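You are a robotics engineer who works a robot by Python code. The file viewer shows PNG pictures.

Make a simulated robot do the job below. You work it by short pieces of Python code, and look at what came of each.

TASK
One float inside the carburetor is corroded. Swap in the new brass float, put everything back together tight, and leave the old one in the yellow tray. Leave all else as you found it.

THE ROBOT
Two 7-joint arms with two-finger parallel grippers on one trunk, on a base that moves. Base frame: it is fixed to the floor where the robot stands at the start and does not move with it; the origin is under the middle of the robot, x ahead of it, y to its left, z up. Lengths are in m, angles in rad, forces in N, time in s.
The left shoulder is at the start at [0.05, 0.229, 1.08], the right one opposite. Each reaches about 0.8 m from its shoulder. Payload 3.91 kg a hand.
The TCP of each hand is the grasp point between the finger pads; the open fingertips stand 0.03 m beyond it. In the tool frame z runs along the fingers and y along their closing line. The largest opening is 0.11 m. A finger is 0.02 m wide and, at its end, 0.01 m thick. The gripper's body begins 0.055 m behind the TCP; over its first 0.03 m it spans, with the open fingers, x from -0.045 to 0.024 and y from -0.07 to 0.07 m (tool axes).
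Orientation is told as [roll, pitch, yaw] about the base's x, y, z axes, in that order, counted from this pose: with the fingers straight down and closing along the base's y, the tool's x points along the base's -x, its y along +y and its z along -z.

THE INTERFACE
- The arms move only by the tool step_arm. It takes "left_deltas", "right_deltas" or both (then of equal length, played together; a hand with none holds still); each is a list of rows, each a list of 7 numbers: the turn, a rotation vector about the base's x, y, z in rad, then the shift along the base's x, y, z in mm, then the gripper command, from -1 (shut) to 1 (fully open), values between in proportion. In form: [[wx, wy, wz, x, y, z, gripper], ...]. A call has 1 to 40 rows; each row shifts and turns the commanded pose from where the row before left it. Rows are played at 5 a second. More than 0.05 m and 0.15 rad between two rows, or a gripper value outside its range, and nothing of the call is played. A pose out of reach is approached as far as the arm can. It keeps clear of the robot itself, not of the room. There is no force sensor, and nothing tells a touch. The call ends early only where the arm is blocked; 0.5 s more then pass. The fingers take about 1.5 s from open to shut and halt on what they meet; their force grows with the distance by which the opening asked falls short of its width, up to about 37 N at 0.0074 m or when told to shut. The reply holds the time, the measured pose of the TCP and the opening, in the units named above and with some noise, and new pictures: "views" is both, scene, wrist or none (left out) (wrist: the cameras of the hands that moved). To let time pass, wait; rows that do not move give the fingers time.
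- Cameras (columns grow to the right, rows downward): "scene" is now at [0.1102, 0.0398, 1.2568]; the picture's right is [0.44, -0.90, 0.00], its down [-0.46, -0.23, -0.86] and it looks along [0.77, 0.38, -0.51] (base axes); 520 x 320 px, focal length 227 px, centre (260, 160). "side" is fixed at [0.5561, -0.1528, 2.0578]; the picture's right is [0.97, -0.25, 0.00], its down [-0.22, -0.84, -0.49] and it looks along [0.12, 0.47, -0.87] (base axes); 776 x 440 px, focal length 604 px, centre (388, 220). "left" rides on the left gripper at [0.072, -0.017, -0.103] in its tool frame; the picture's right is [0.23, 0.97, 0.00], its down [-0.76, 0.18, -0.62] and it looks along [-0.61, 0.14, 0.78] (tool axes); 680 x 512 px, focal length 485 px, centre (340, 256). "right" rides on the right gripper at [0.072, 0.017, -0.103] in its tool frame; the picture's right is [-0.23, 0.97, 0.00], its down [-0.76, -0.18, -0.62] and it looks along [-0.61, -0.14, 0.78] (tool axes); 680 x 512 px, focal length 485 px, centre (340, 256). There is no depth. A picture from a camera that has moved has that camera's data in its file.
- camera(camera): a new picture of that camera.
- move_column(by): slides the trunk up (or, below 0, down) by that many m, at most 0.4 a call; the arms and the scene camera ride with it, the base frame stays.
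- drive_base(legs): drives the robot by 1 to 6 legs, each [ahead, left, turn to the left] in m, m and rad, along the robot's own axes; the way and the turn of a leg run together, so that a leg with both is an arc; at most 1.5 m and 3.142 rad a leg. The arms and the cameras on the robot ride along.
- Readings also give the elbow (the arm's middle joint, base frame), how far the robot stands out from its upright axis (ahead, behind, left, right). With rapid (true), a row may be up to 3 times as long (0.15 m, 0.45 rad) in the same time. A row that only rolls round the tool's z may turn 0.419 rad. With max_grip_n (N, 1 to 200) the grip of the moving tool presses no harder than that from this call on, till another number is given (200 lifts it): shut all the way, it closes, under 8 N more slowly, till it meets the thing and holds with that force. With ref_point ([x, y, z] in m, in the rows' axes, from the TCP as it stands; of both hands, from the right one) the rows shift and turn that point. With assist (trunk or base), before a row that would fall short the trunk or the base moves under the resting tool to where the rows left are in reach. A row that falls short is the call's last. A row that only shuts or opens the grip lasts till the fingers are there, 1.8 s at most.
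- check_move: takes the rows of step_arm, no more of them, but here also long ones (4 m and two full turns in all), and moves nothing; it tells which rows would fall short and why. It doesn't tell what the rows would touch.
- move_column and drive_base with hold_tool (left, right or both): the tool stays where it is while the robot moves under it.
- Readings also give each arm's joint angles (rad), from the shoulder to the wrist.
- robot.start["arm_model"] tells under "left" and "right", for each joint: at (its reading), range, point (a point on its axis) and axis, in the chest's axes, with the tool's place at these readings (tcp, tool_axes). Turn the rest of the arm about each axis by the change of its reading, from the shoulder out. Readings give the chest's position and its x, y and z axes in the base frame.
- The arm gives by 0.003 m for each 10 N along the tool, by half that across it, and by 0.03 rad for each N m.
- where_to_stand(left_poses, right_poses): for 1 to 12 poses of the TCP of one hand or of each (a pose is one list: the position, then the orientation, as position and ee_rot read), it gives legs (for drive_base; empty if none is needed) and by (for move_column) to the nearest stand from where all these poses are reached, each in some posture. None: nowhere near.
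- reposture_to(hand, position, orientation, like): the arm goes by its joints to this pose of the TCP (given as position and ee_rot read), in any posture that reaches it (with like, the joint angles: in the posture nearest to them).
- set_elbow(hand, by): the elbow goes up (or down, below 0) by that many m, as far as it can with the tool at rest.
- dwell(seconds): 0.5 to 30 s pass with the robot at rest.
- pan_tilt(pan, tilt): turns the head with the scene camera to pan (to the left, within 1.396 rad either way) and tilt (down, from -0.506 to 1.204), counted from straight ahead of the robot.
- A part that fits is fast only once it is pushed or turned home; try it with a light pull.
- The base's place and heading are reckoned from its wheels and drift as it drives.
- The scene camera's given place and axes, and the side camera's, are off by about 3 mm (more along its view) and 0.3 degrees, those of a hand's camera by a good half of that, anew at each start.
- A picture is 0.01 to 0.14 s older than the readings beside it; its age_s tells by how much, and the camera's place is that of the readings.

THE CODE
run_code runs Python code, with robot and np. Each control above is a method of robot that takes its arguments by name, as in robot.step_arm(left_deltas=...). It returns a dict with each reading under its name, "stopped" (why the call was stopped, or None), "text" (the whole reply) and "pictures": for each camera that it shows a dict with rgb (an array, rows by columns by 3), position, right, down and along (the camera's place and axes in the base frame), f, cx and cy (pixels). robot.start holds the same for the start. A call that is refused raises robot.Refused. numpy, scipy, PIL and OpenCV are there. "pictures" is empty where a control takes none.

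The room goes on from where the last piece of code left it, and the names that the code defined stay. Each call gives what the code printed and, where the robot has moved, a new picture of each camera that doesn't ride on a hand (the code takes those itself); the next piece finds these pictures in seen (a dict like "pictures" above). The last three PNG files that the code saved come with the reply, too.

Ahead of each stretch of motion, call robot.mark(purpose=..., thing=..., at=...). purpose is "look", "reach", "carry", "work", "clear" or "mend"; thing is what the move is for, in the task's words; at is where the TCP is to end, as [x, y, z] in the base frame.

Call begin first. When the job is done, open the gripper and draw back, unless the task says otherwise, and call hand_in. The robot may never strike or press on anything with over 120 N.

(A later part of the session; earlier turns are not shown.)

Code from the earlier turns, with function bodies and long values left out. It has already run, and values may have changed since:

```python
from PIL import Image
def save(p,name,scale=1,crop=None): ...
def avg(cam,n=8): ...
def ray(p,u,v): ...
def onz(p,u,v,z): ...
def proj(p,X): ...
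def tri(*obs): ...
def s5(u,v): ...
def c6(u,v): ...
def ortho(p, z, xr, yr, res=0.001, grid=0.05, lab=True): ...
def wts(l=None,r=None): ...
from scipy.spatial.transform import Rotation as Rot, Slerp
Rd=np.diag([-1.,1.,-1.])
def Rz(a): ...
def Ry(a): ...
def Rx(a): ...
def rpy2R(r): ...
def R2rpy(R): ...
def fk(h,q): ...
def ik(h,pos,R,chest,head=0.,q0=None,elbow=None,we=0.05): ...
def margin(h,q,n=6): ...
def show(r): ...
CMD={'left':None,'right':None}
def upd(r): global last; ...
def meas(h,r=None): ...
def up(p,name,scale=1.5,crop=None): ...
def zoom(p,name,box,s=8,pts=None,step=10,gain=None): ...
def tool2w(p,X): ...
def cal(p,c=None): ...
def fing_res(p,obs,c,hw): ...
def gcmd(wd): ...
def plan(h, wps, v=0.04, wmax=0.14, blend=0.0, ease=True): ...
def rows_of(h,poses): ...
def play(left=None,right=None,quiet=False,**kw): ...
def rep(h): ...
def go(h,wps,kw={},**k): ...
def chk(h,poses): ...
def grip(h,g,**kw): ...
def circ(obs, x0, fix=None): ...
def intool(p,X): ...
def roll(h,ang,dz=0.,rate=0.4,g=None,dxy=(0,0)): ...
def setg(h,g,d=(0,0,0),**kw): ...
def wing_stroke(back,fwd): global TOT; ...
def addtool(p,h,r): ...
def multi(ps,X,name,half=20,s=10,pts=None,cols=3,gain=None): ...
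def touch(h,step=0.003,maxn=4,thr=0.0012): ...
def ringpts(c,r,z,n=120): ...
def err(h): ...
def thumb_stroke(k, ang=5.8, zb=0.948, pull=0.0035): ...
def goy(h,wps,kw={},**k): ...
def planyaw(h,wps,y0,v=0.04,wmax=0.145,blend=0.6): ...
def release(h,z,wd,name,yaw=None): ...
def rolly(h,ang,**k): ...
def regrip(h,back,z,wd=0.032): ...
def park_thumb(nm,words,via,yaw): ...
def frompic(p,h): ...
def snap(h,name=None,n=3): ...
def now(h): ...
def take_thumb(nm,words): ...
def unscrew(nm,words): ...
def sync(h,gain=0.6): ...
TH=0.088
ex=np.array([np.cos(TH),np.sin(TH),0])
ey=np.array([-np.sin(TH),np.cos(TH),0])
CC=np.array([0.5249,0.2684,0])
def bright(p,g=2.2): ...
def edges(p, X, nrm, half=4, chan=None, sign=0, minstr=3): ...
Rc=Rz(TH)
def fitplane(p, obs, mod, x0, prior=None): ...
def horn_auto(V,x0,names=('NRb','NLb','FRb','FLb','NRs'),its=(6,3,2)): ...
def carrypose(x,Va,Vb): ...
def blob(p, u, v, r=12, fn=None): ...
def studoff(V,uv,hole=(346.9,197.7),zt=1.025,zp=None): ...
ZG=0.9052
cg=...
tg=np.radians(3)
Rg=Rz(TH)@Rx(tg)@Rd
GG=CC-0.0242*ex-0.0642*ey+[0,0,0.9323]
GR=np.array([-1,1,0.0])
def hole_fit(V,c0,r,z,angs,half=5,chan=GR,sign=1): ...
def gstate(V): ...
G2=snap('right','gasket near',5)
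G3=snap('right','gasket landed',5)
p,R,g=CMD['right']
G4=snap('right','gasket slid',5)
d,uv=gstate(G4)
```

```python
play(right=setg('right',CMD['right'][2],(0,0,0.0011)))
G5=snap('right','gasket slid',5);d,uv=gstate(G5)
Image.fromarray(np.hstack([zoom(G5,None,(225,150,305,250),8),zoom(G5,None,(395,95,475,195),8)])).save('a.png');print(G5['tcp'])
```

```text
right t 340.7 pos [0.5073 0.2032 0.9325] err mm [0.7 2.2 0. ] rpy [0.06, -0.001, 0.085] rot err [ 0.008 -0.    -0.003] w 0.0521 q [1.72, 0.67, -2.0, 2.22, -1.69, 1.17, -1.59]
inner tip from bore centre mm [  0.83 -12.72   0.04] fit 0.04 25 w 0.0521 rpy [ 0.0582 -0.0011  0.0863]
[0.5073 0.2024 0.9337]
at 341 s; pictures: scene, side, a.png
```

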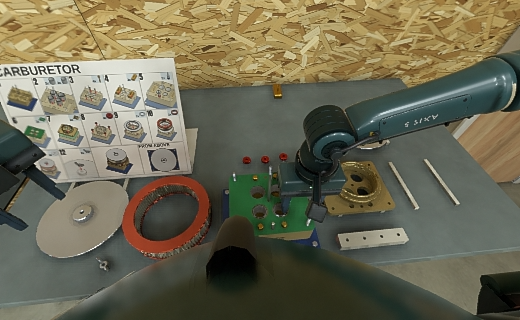

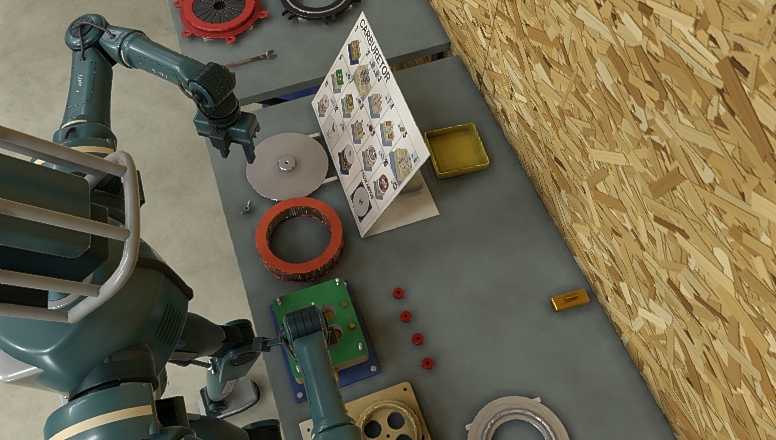

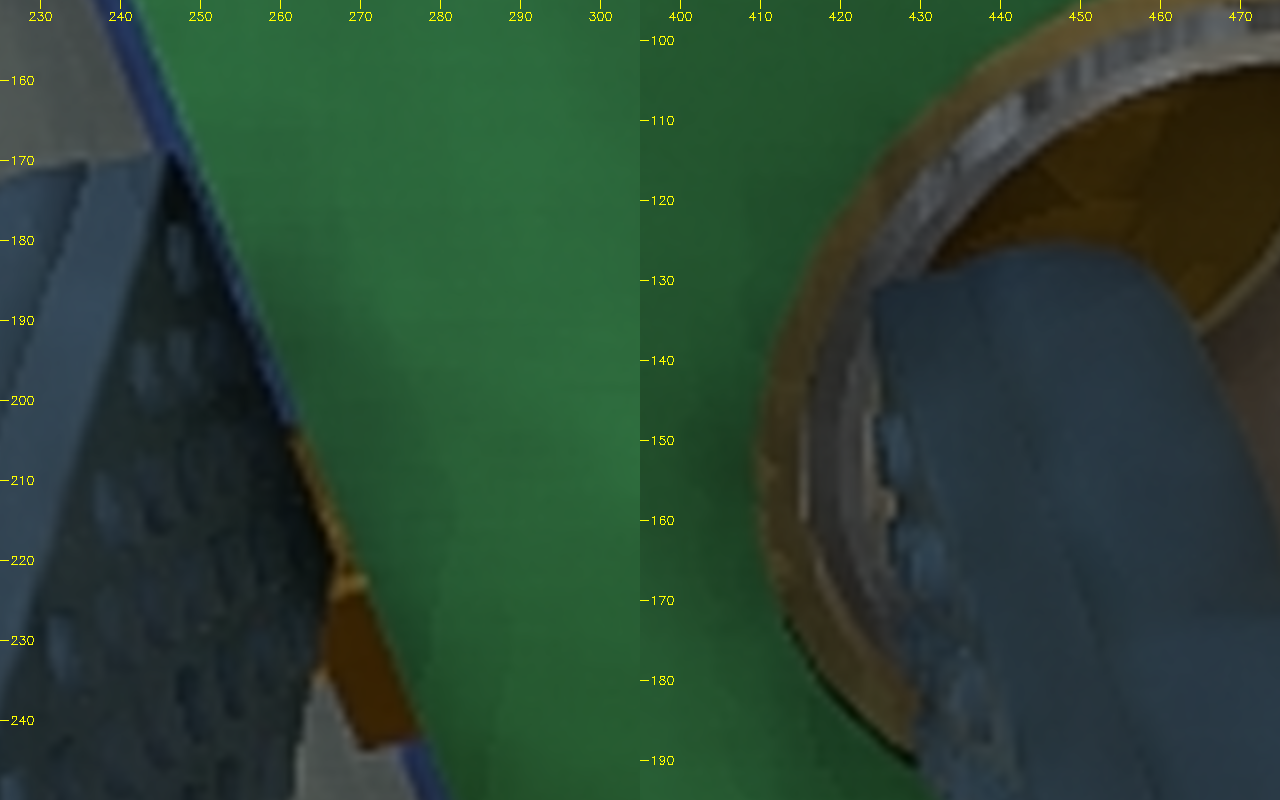

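```python
print(CMD['right'])
V=snap('right','g_pre',3)
print(V.keys(), V['tcp'],V['w'])
from PIL import Image
Image.fromarray(np.clip(V['rgb'],0,255).astype(np.uint8)).resize((1360,1024),Image.LANCZOS).save('a.png')
S=avg('side',3)
Image.fromarray(np.clip(S['rgb'],0,255).astype(np.uint8)).resize((1552,880),Image.LANCZOS).save('b.png')
```

```text
[array([0.5066, 0.201 , 0.9325]), array([[-0.9961, -0.0878, -0.0046],
       [-0.0879,  0.9948,  0.0521],
       [ 0.    ,  0.0523, -0.9986]]), -0.054545454545454564]
dict_keys(['position', 'right', 'down', 'along', 'f', 'cx', 'cy', 'age_s', 'rgb', 'hand', 'tcp', 'R', 'w', 'name', 'q']) [0.5073 0.2024 0.9337] 0.0521
at 341 s; pictures: a.png, b.png
```

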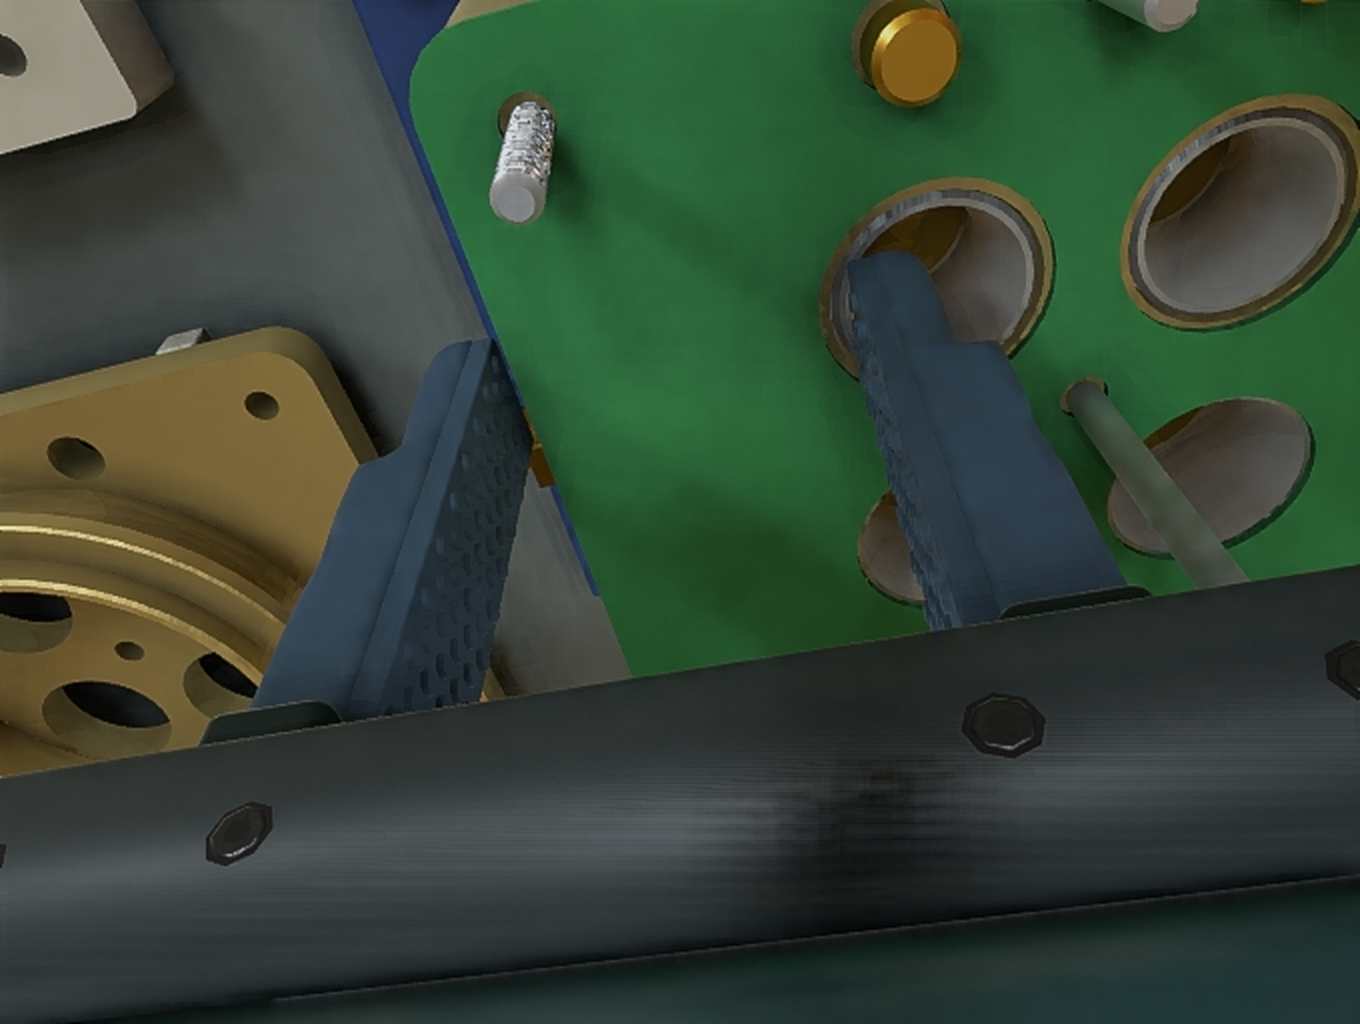

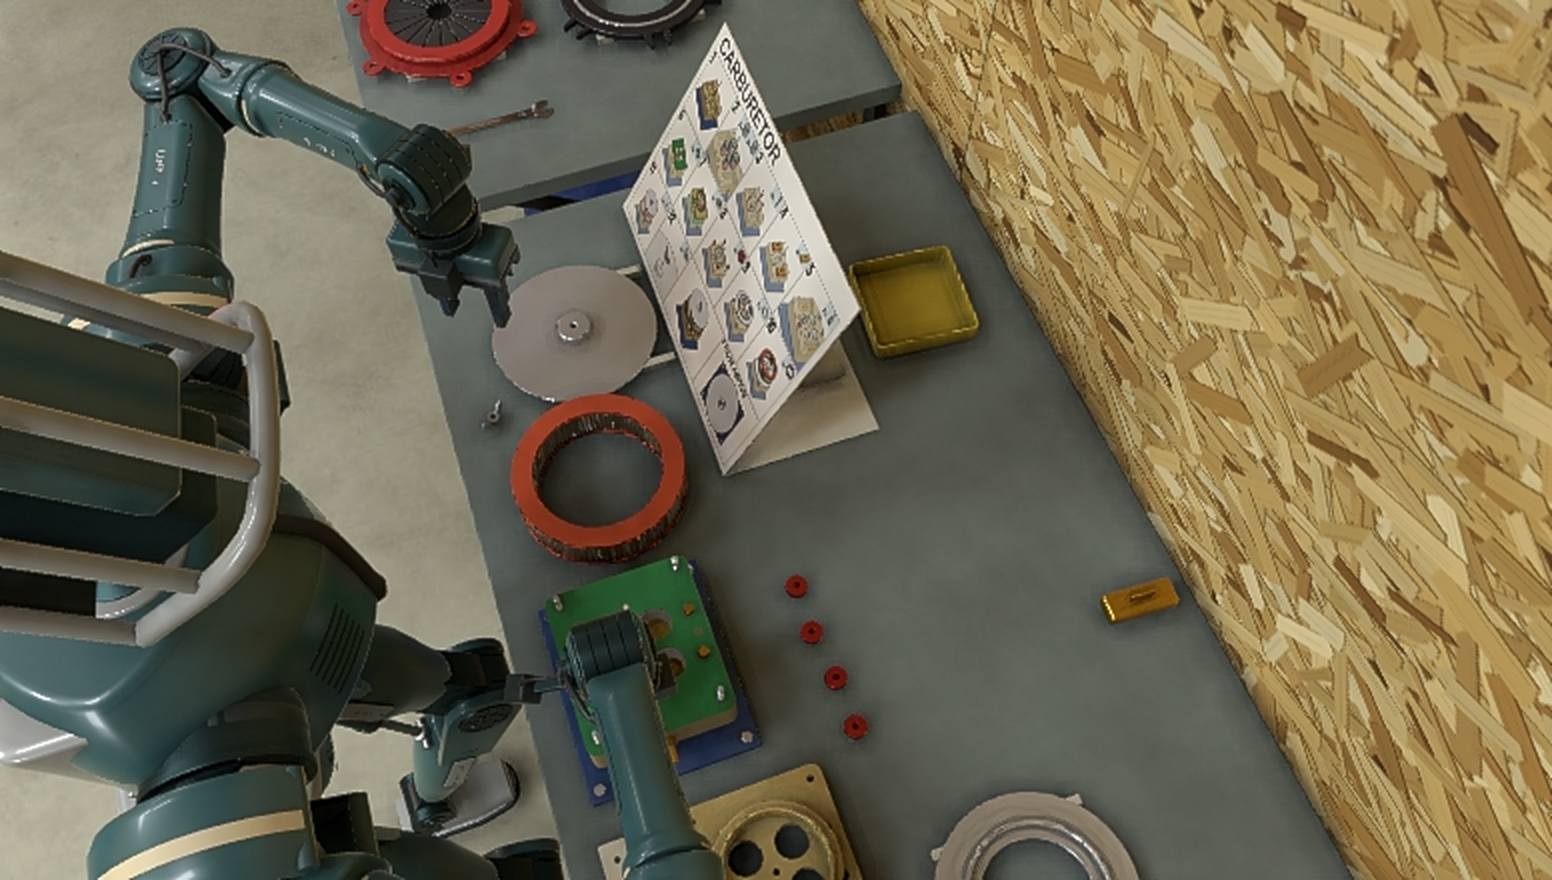

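```python
print(gstate(V))
robot.mark(purpose='reach',thing='gasket',at=[0.507,0.202,0.933])
r=grip('right',-1,max_grip_n=12)
V2=snap('right','g_closed',4)
print(V2['tcp'],V2['w'],gstate(V2))
zoom(V,'a.png',(390,70,550,210),6)
zoom(V2,'b.png',(390,70,550,210),6)
zoom(V2,'c.png',(190,130,350,270),6)
```

```text
inner tip from bore centre mm [  0.83 -12.73   0.04] fit 0.043 25 w 0.0521 rpy [ 0.0582 -0.0011  0.0863]
(array([ 0.0008, -0.0127,  0.    ]), array([[520.186 , 107.5437],
       [517.2211, 103.8956],
       [514.0051, 100.3873],
       [510.0447,  97.5962],
       [506.175 ,  94.6027],
       [501.5214,  92.6273],
       [496.7133,  90.8883],
       [491.7411,  89.3777],
       [486.3021,  89.0471],
       [480.9382,  88.4913],
       [475.3913,  88.6651],
       [469.7862,  89.3282],
       [464.1573,  90.2248],
       [458.6133,  92.0907],
       [453.1506,  94.1609],
       [447.8384,  96.6625],
       [442.7247,  99.5689],
       [437.855 , 102.8497],
       [433.4322, 106.6616],
       [429.0101, 110.395 ],
       [425.1063, 114.5835],
       [421.8008, 119.1273],
       [418.4808, 123.589 ],
       [416.0368, 128.4099],
       [413.8105, 133.2179]]))
right t 341.2 pos [0.5069 0.2051 0.9327] err mm [0.3 4.1 0.2] rpy [0.056, -0.004, 0.086] rot err [ 0.004 -0.004 -0.002] w 0.0505 q [1.72, 0.66, -2.0, 2.22, -1.69, 1.17, -1.58]
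inner tip from bore centre mm [  0.89 -12.97  -1.02] fit 0.055 25 w 0.0505 rpy [ 0.0563 -0.0013  0.0863]
[0.5066 0.2047 0.9327] 0.0505 (array([ 0.0009, -0.013 , -0.001 ]), array([[519.3032, 109.4127],
       [516.2907, 105.7269],
       [513.1957, 102.0026],
       [509.1649,  99.1656],
       [505.0758,  96.3342],
       [500.4856,  94.1158],
       [495.4812,  92.5664],
       [490.4373,  91.0341],
       [484.9959,  90.4466],
       [479.5334,  89.872 ],
       [473.8563,  90.2821],
       [468.1705,  90.942 ],
       [462.479 ,  92.0905],
       [456.8795,  93.962 ],
       [451.3625,  96.0415],
       [445.9982,  98.5562],
       [440.9535, 101.6999],
       [436.0616, 104.9868],
       [431.62  , 108.8051],
       [427.3621, 112.7186],
       [423.4618, 116.8951],
       [419.9482, 121.2942],
       [417.0698, 125.984 ],
       [414.4066, 130.681 ],
       [412.4274, 135.5407]]))
at 341 s; pictures: scene, side, a.png, b.png, c.png
```

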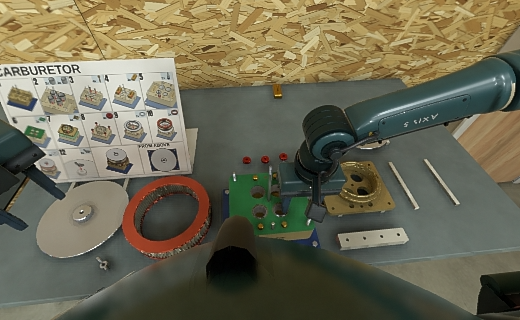

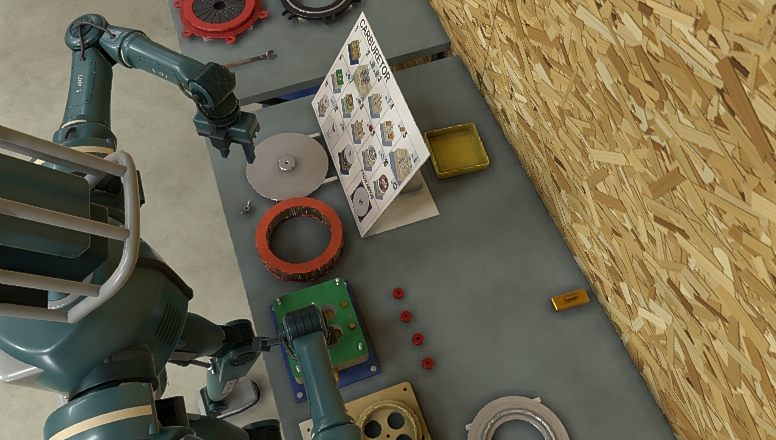

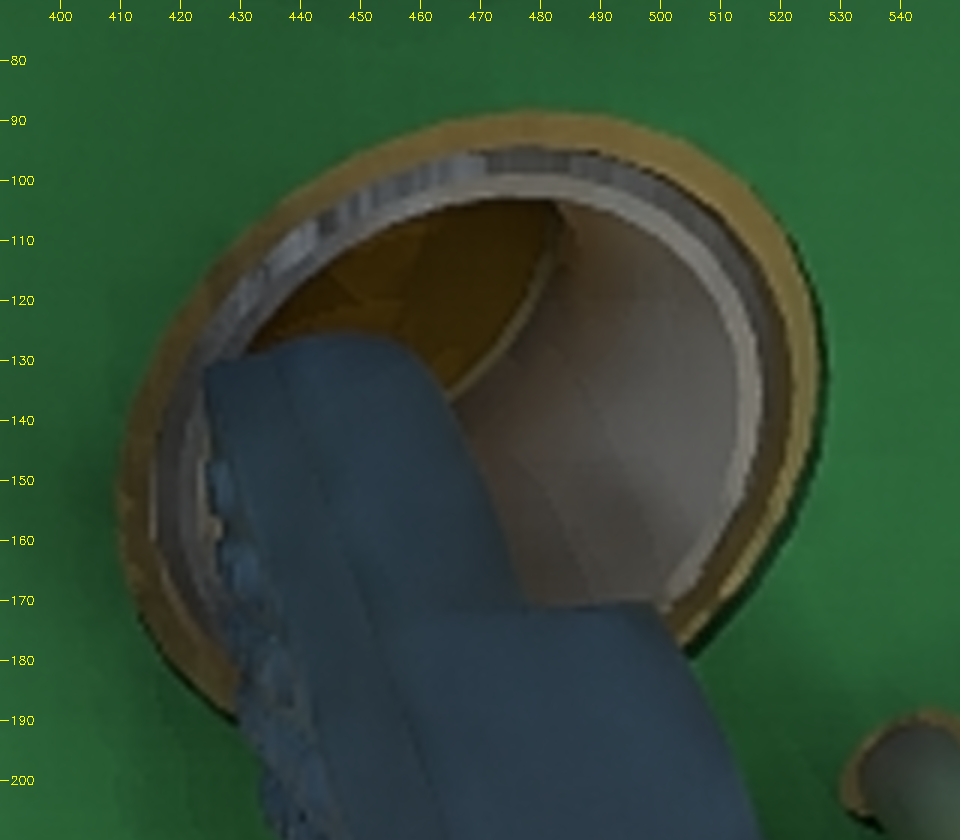

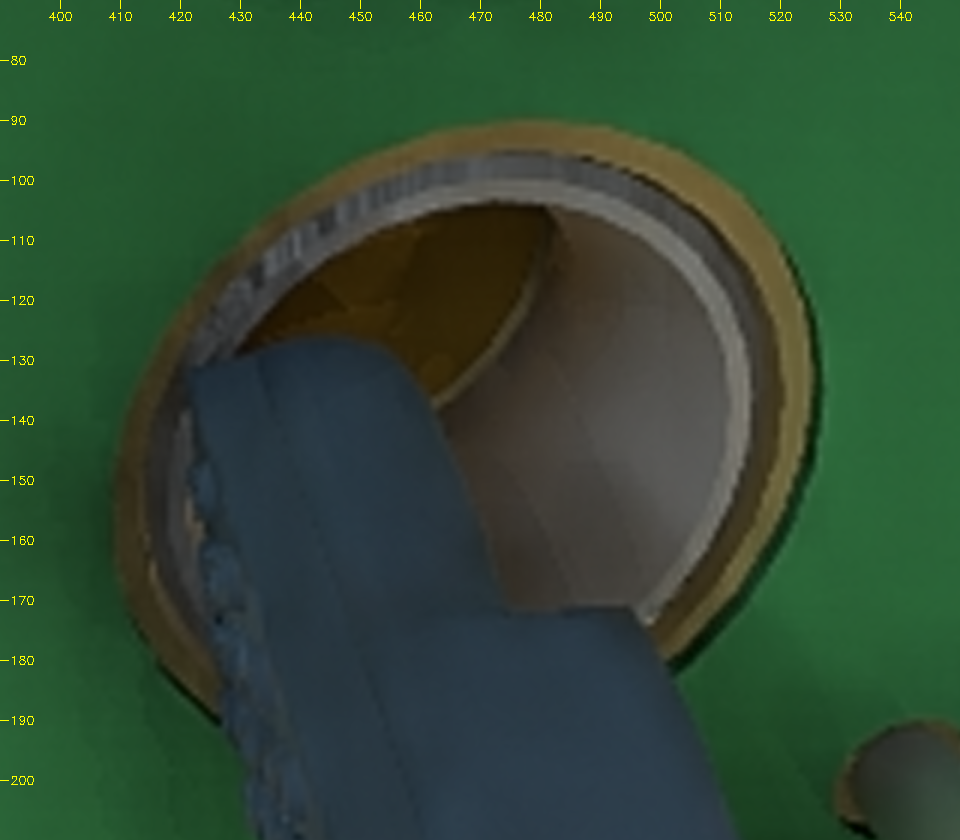

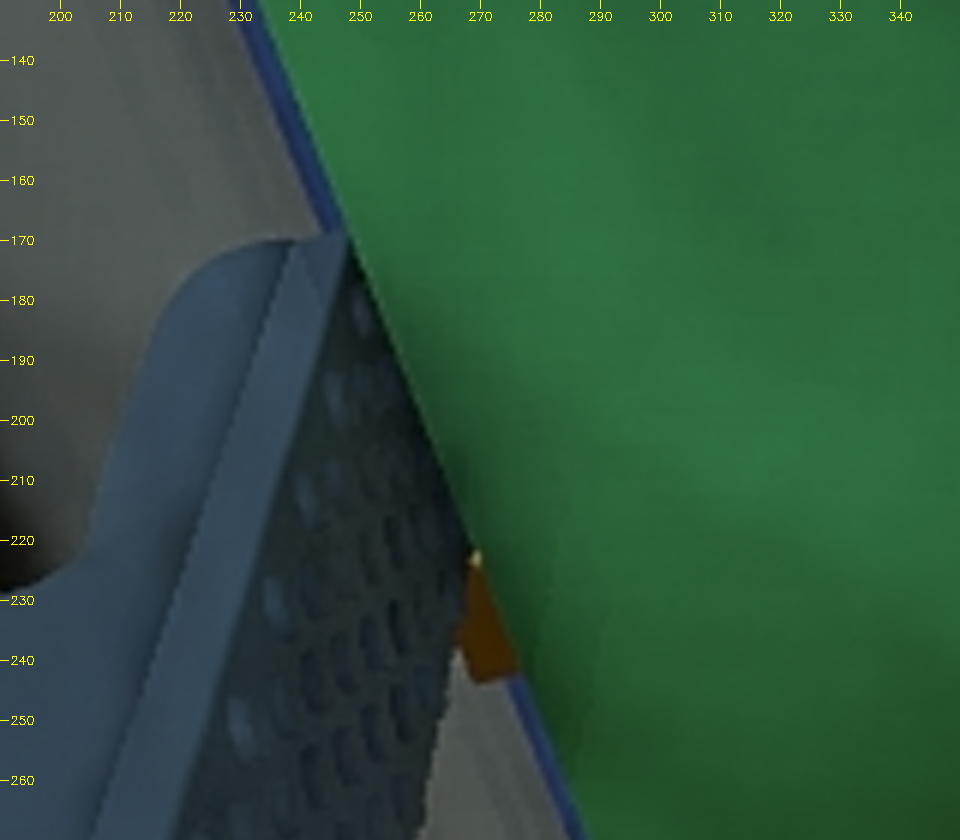

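```python
robot.mark(purpose='carry',thing='gasket',at=[0.507,0.203,0.937])
for i in range(5):
    r=setg('right',-1,d=(0,0.0002,0.0006))
    V3=snap('right','g_up%d'%i,3)
    g=gstate(V3)
    if V3['w']<0.0496: break
zoom(V3,'b.png',(390,70,550,210),6)
zoom(V3,'c.png',(190,130,350,270),6)
```

```text
inner tip from bore centre mm [  0.89 -12.98  -1.02] fit 0.057 25 w 0.0505 rpy [ 0.0563 -0.0013  0.0863]
inner tip from bore centre mm [  0.89 -12.97  -1.02] fit 0.056 25 w 0.0505 rpy [ 0.0563 -0.0013  0.0863]
inner tip from bore centre mm [  0.89 -12.96  -1.02] fit 0.053 25 w 0.0505 rpy [ 0.0563 -0.0013  0.0863]
inner tip from bore centre mm [  0.89 -12.98  -1.02] fit 0.056 25 w 0.0505 rpy [ 0.0563 -0.0013  0.0863]
inner tip from bore centre mm [  0.89 -12.97  -1.02] fit 0.057 25 w 0.0505 rpy [ 0.0563 -0.0013  0.0863]
at 341 s; pictures: b.png, c.png
```

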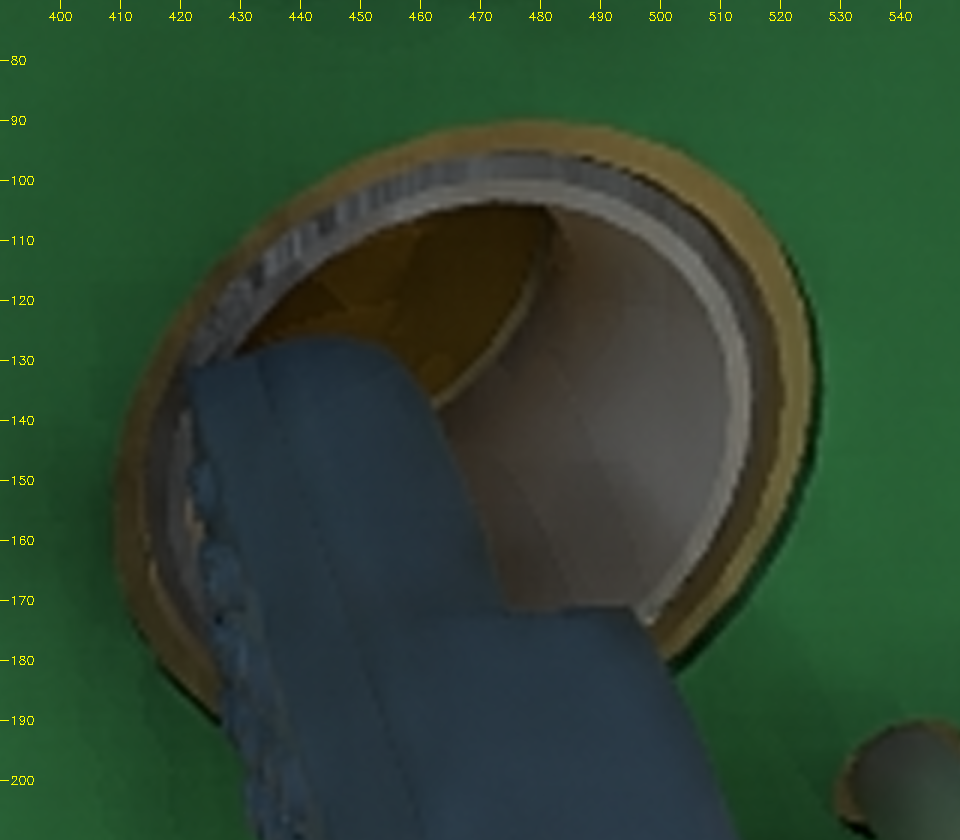

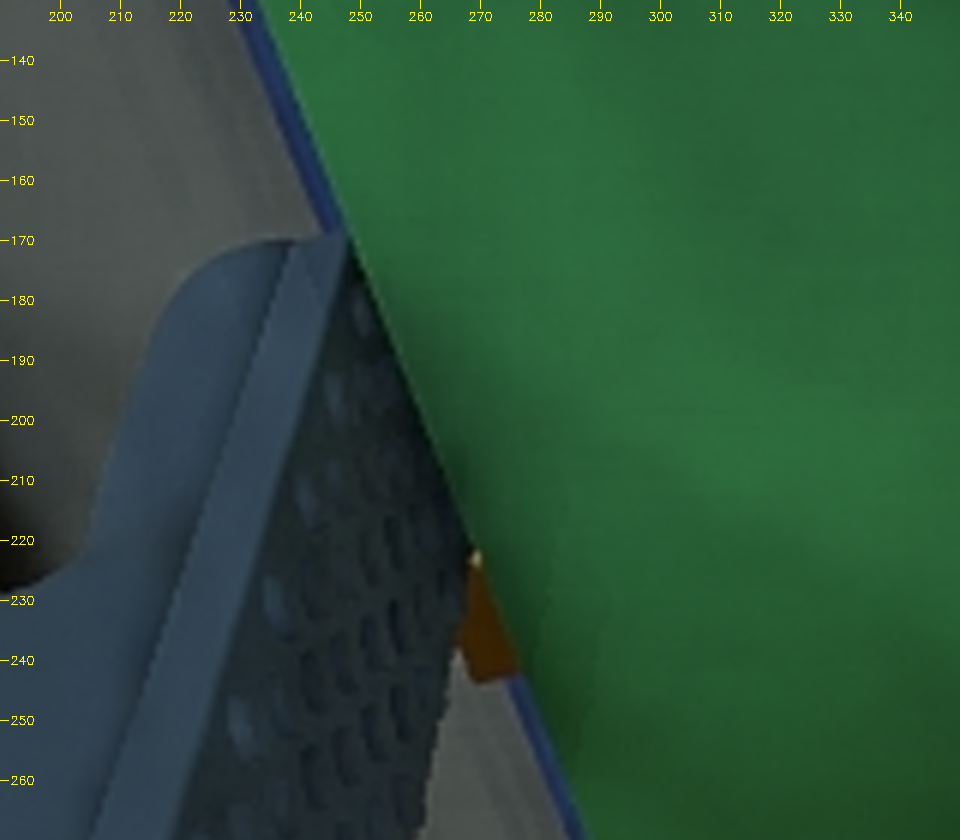

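```python
for i in range(5):
    r=play(right=setg('right',-1,d=(0,0.0002,0.0007)),quiet=True)
    V3=snap('right','g_up%d'%i,3)
    g=gstate(V3); print(V3['tcp'],CMD['right'][0])
    if V3['w']<0.0496: break
zoom(V3,'b.png',(390,70,550,210),6)
zoom(V3,'c.png',(190,130,350,270),6)
```

```text
inner tip from bore centre mm [  0.9  -12.98  -1.02] fit 0.059 25 w 0.0505 rpy [ 0.0563 -0.0013  0.0862]
[0.5066 0.2047 0.9327] [0.5066 0.2012 0.9332]
inner tip from bore centre mm [  0.9  -12.97  -1.07] fit 0.06 25 w 0.0505 rpy [ 0.0562 -0.002   0.0859]
[0.5066 0.2047 0.9327] [0.5066 0.2014 0.9339]
inner tip from bore centre mm [ -0.91 -15.06   0.64] fit 0.044 25 w 0.0486 rpy [0.0539 0.0008 0.0864]
[0.5045 0.2037 0.9345] [0.5066 0.2016 0.9346]
at 343 s; pictures: scene, side, b.png, c.png
```

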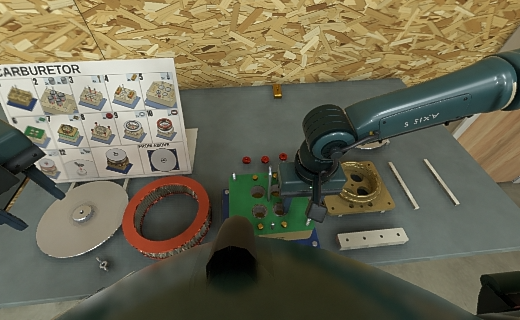

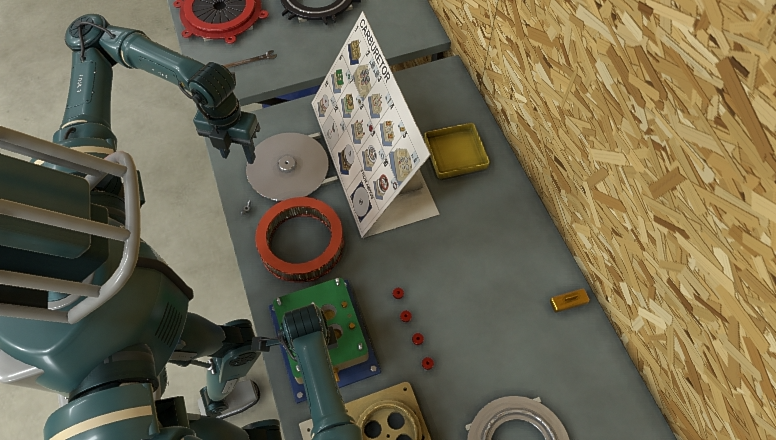

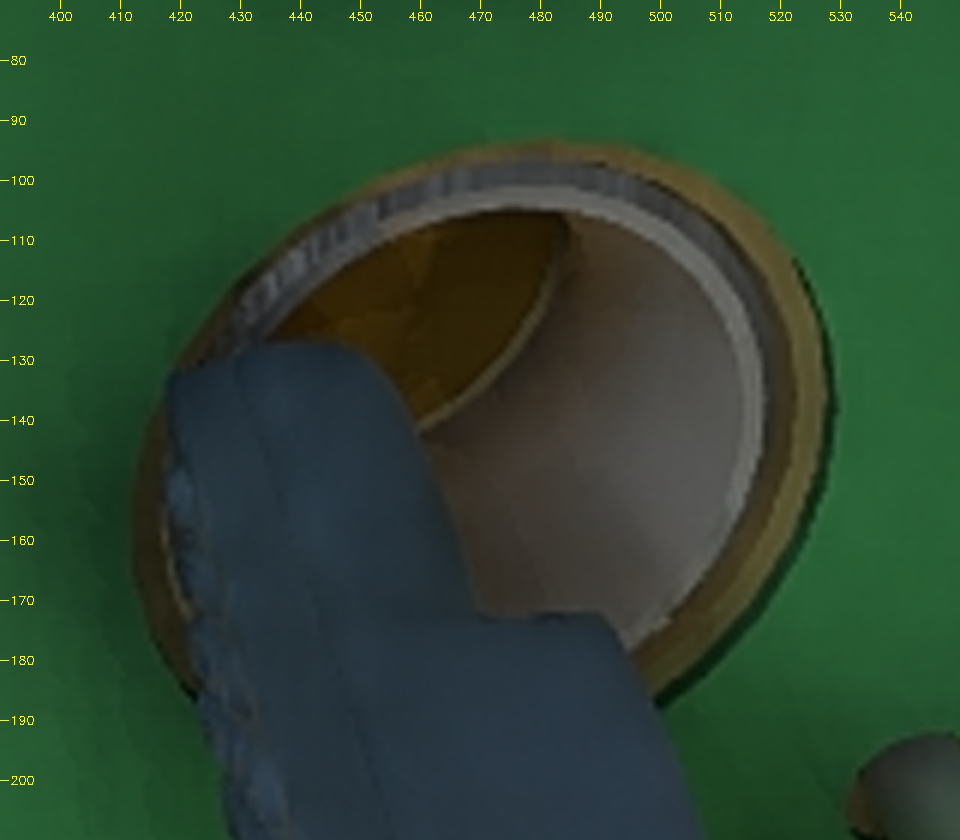

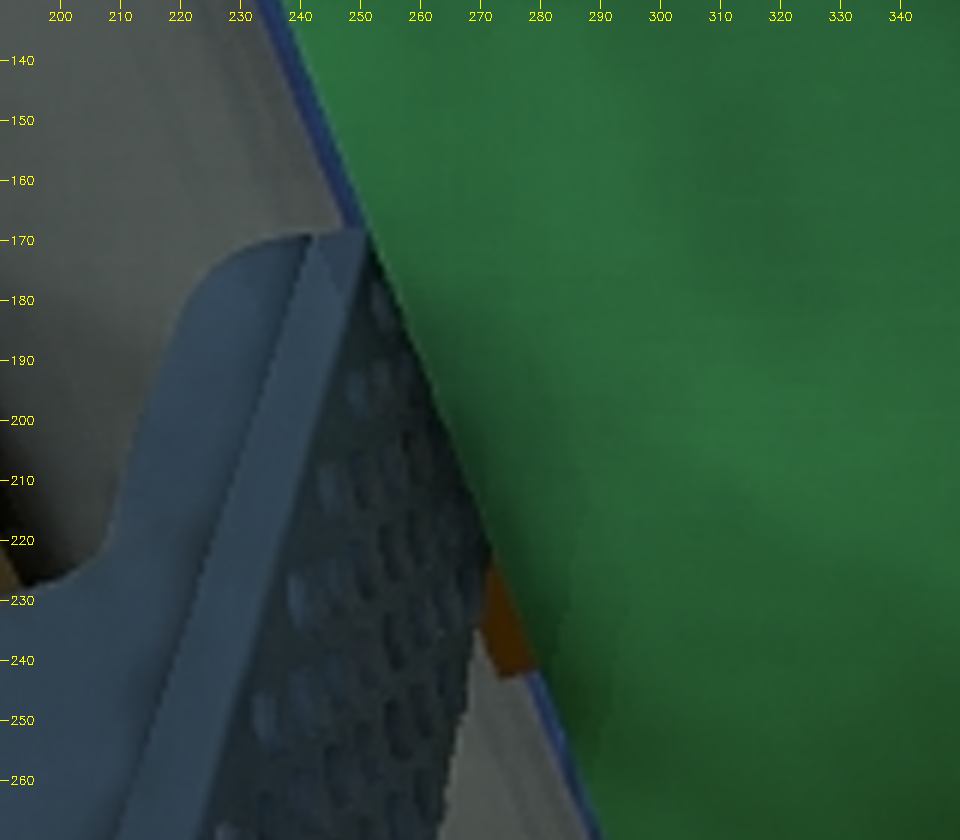

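```python
G0=V3
p,R,g=CMD['right']
robot.mark(purpose='carry',thing='gasket',at=[0.506,0.203,0.942])
go('right',[(p+np.array([0,0.001,0.007]),R,-1,0.003)])
V4=snap('right','g_up7',3)
print(V4['tcp'],V4['w'])
Image.fromarray(np.clip(V4['rgb'],0,255).astype(np.uint8)).resize((1360,1024),Image.LANCZOS).save('a.png')
zoom(V4,'b.png',(390,70,550,210),6)
```

```text
right t 344.6 pos [0.5057 0.1985 0.9417] err mm [-0.9 -4.1  0.1] rpy [0.042, 0.001, 0.085] rot err [-0.01   0.    -0.003] w 0.0371 q [1.74, 0.67, -1.99, 2.23, -1.66, 1.2, -1.59]
[0.5069 0.1987 0.9406] 0.0371
at 346 s; pictures: scene, side, a.png, b.png
```

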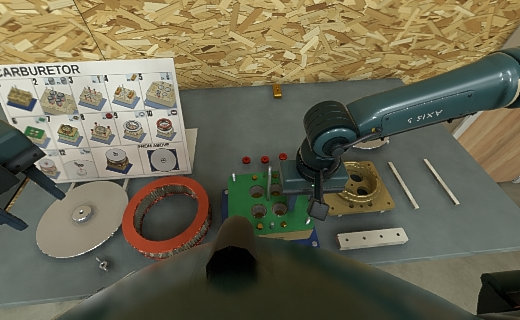

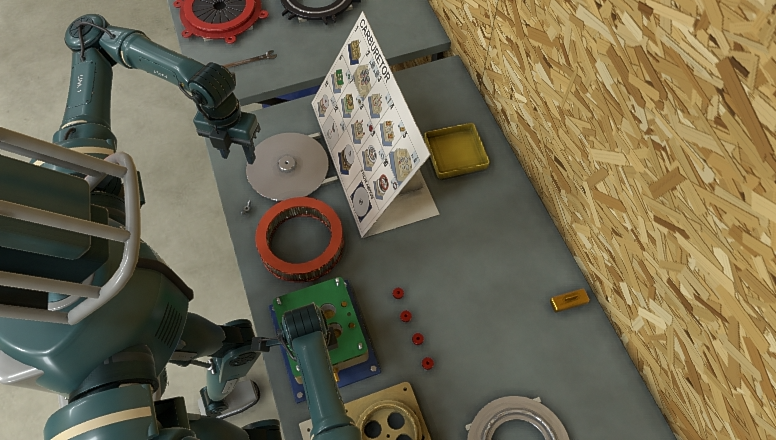

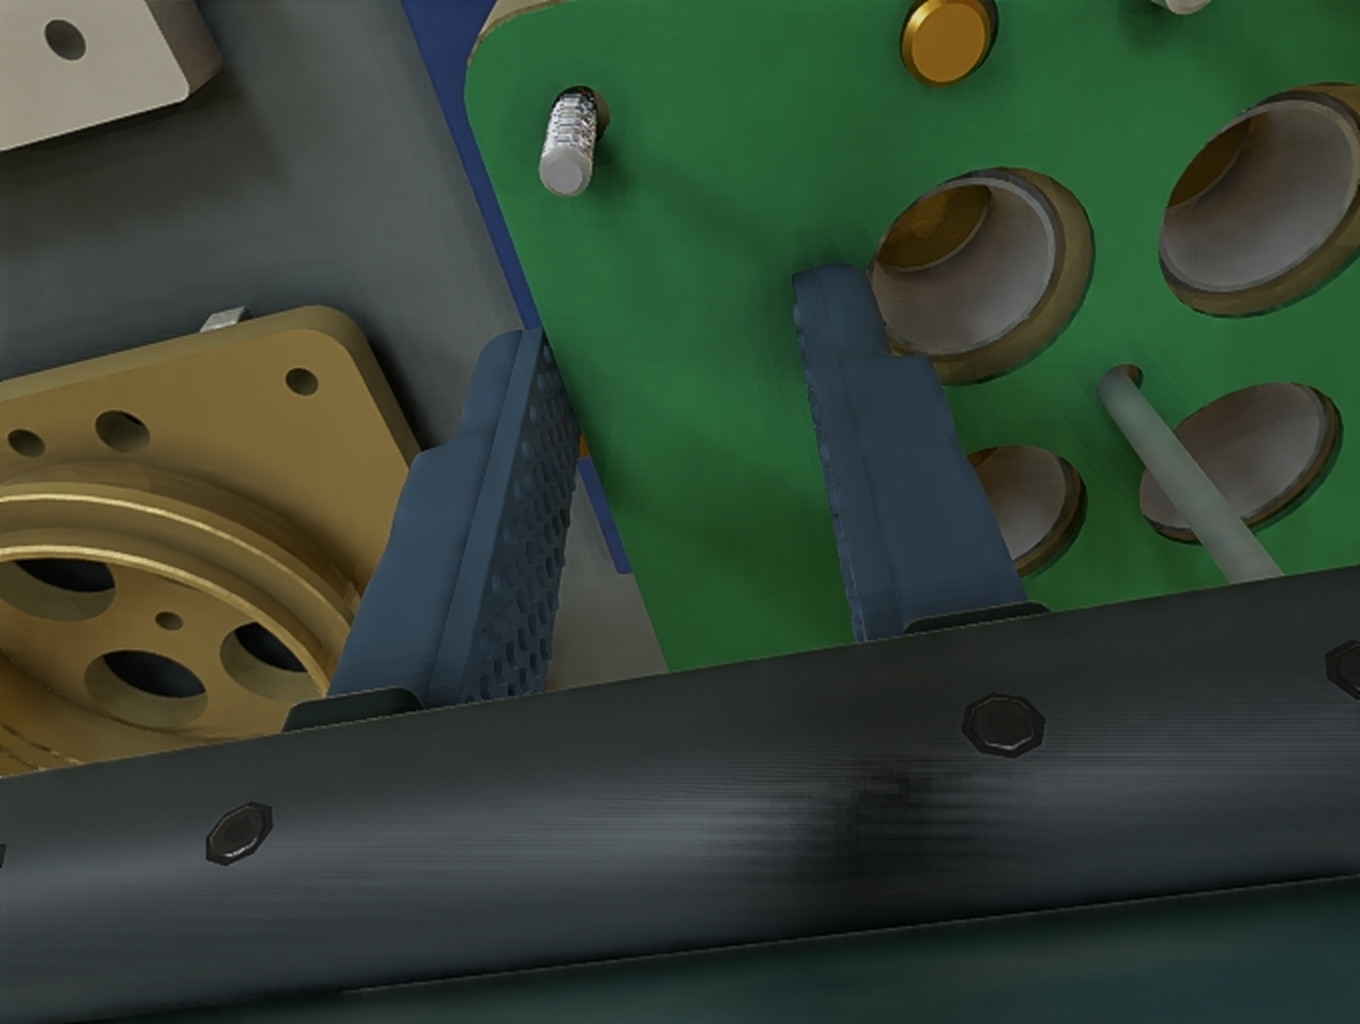

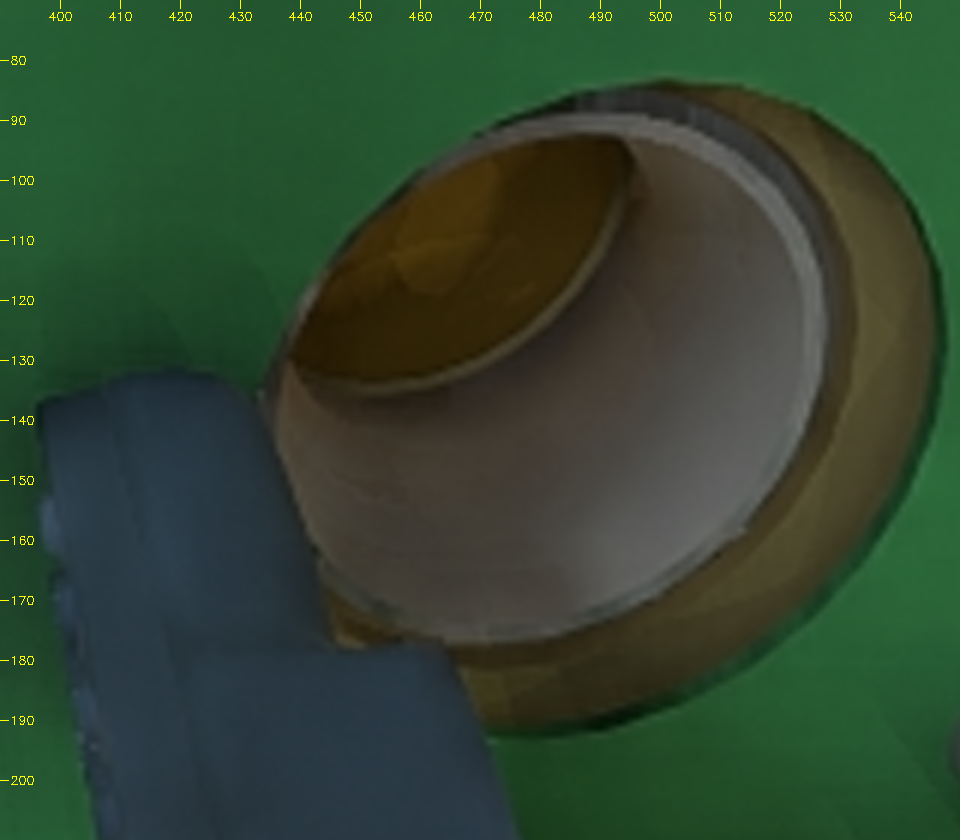

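```python
S=avg('side',6); C=avg('scene',6)
m=now('right'); print(m)
pm,Rm=meas('right')[0],meas('right')[1]
def T(x,y,z): return pm+Rm@np.array([x,y,z])
box=[T(x,y,z) for x in(-0.024,0.024) for y in(-0.058,0.058) for z in(-0.055,-0.085)]
stud=[CC+np.array([0,0,z]) for z in (0.905,0.95,1.0,1.025)]
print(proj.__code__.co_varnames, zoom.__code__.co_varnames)
zoom(S,'a.png',(260,270,380,390),9,pts=box+stud)
zoom(C,'b.png',(240,130,340,230),10,pts=box+stud)
zoom(S,'c.png',(180,80,280,180),10)
```

```text
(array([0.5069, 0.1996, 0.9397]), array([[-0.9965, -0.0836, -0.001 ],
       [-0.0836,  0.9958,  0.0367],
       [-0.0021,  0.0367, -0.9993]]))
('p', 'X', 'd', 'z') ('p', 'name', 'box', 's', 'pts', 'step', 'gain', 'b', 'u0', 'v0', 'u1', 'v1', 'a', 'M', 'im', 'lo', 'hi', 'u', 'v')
at 350 s; pictures: a.png, b.png, c.png
```

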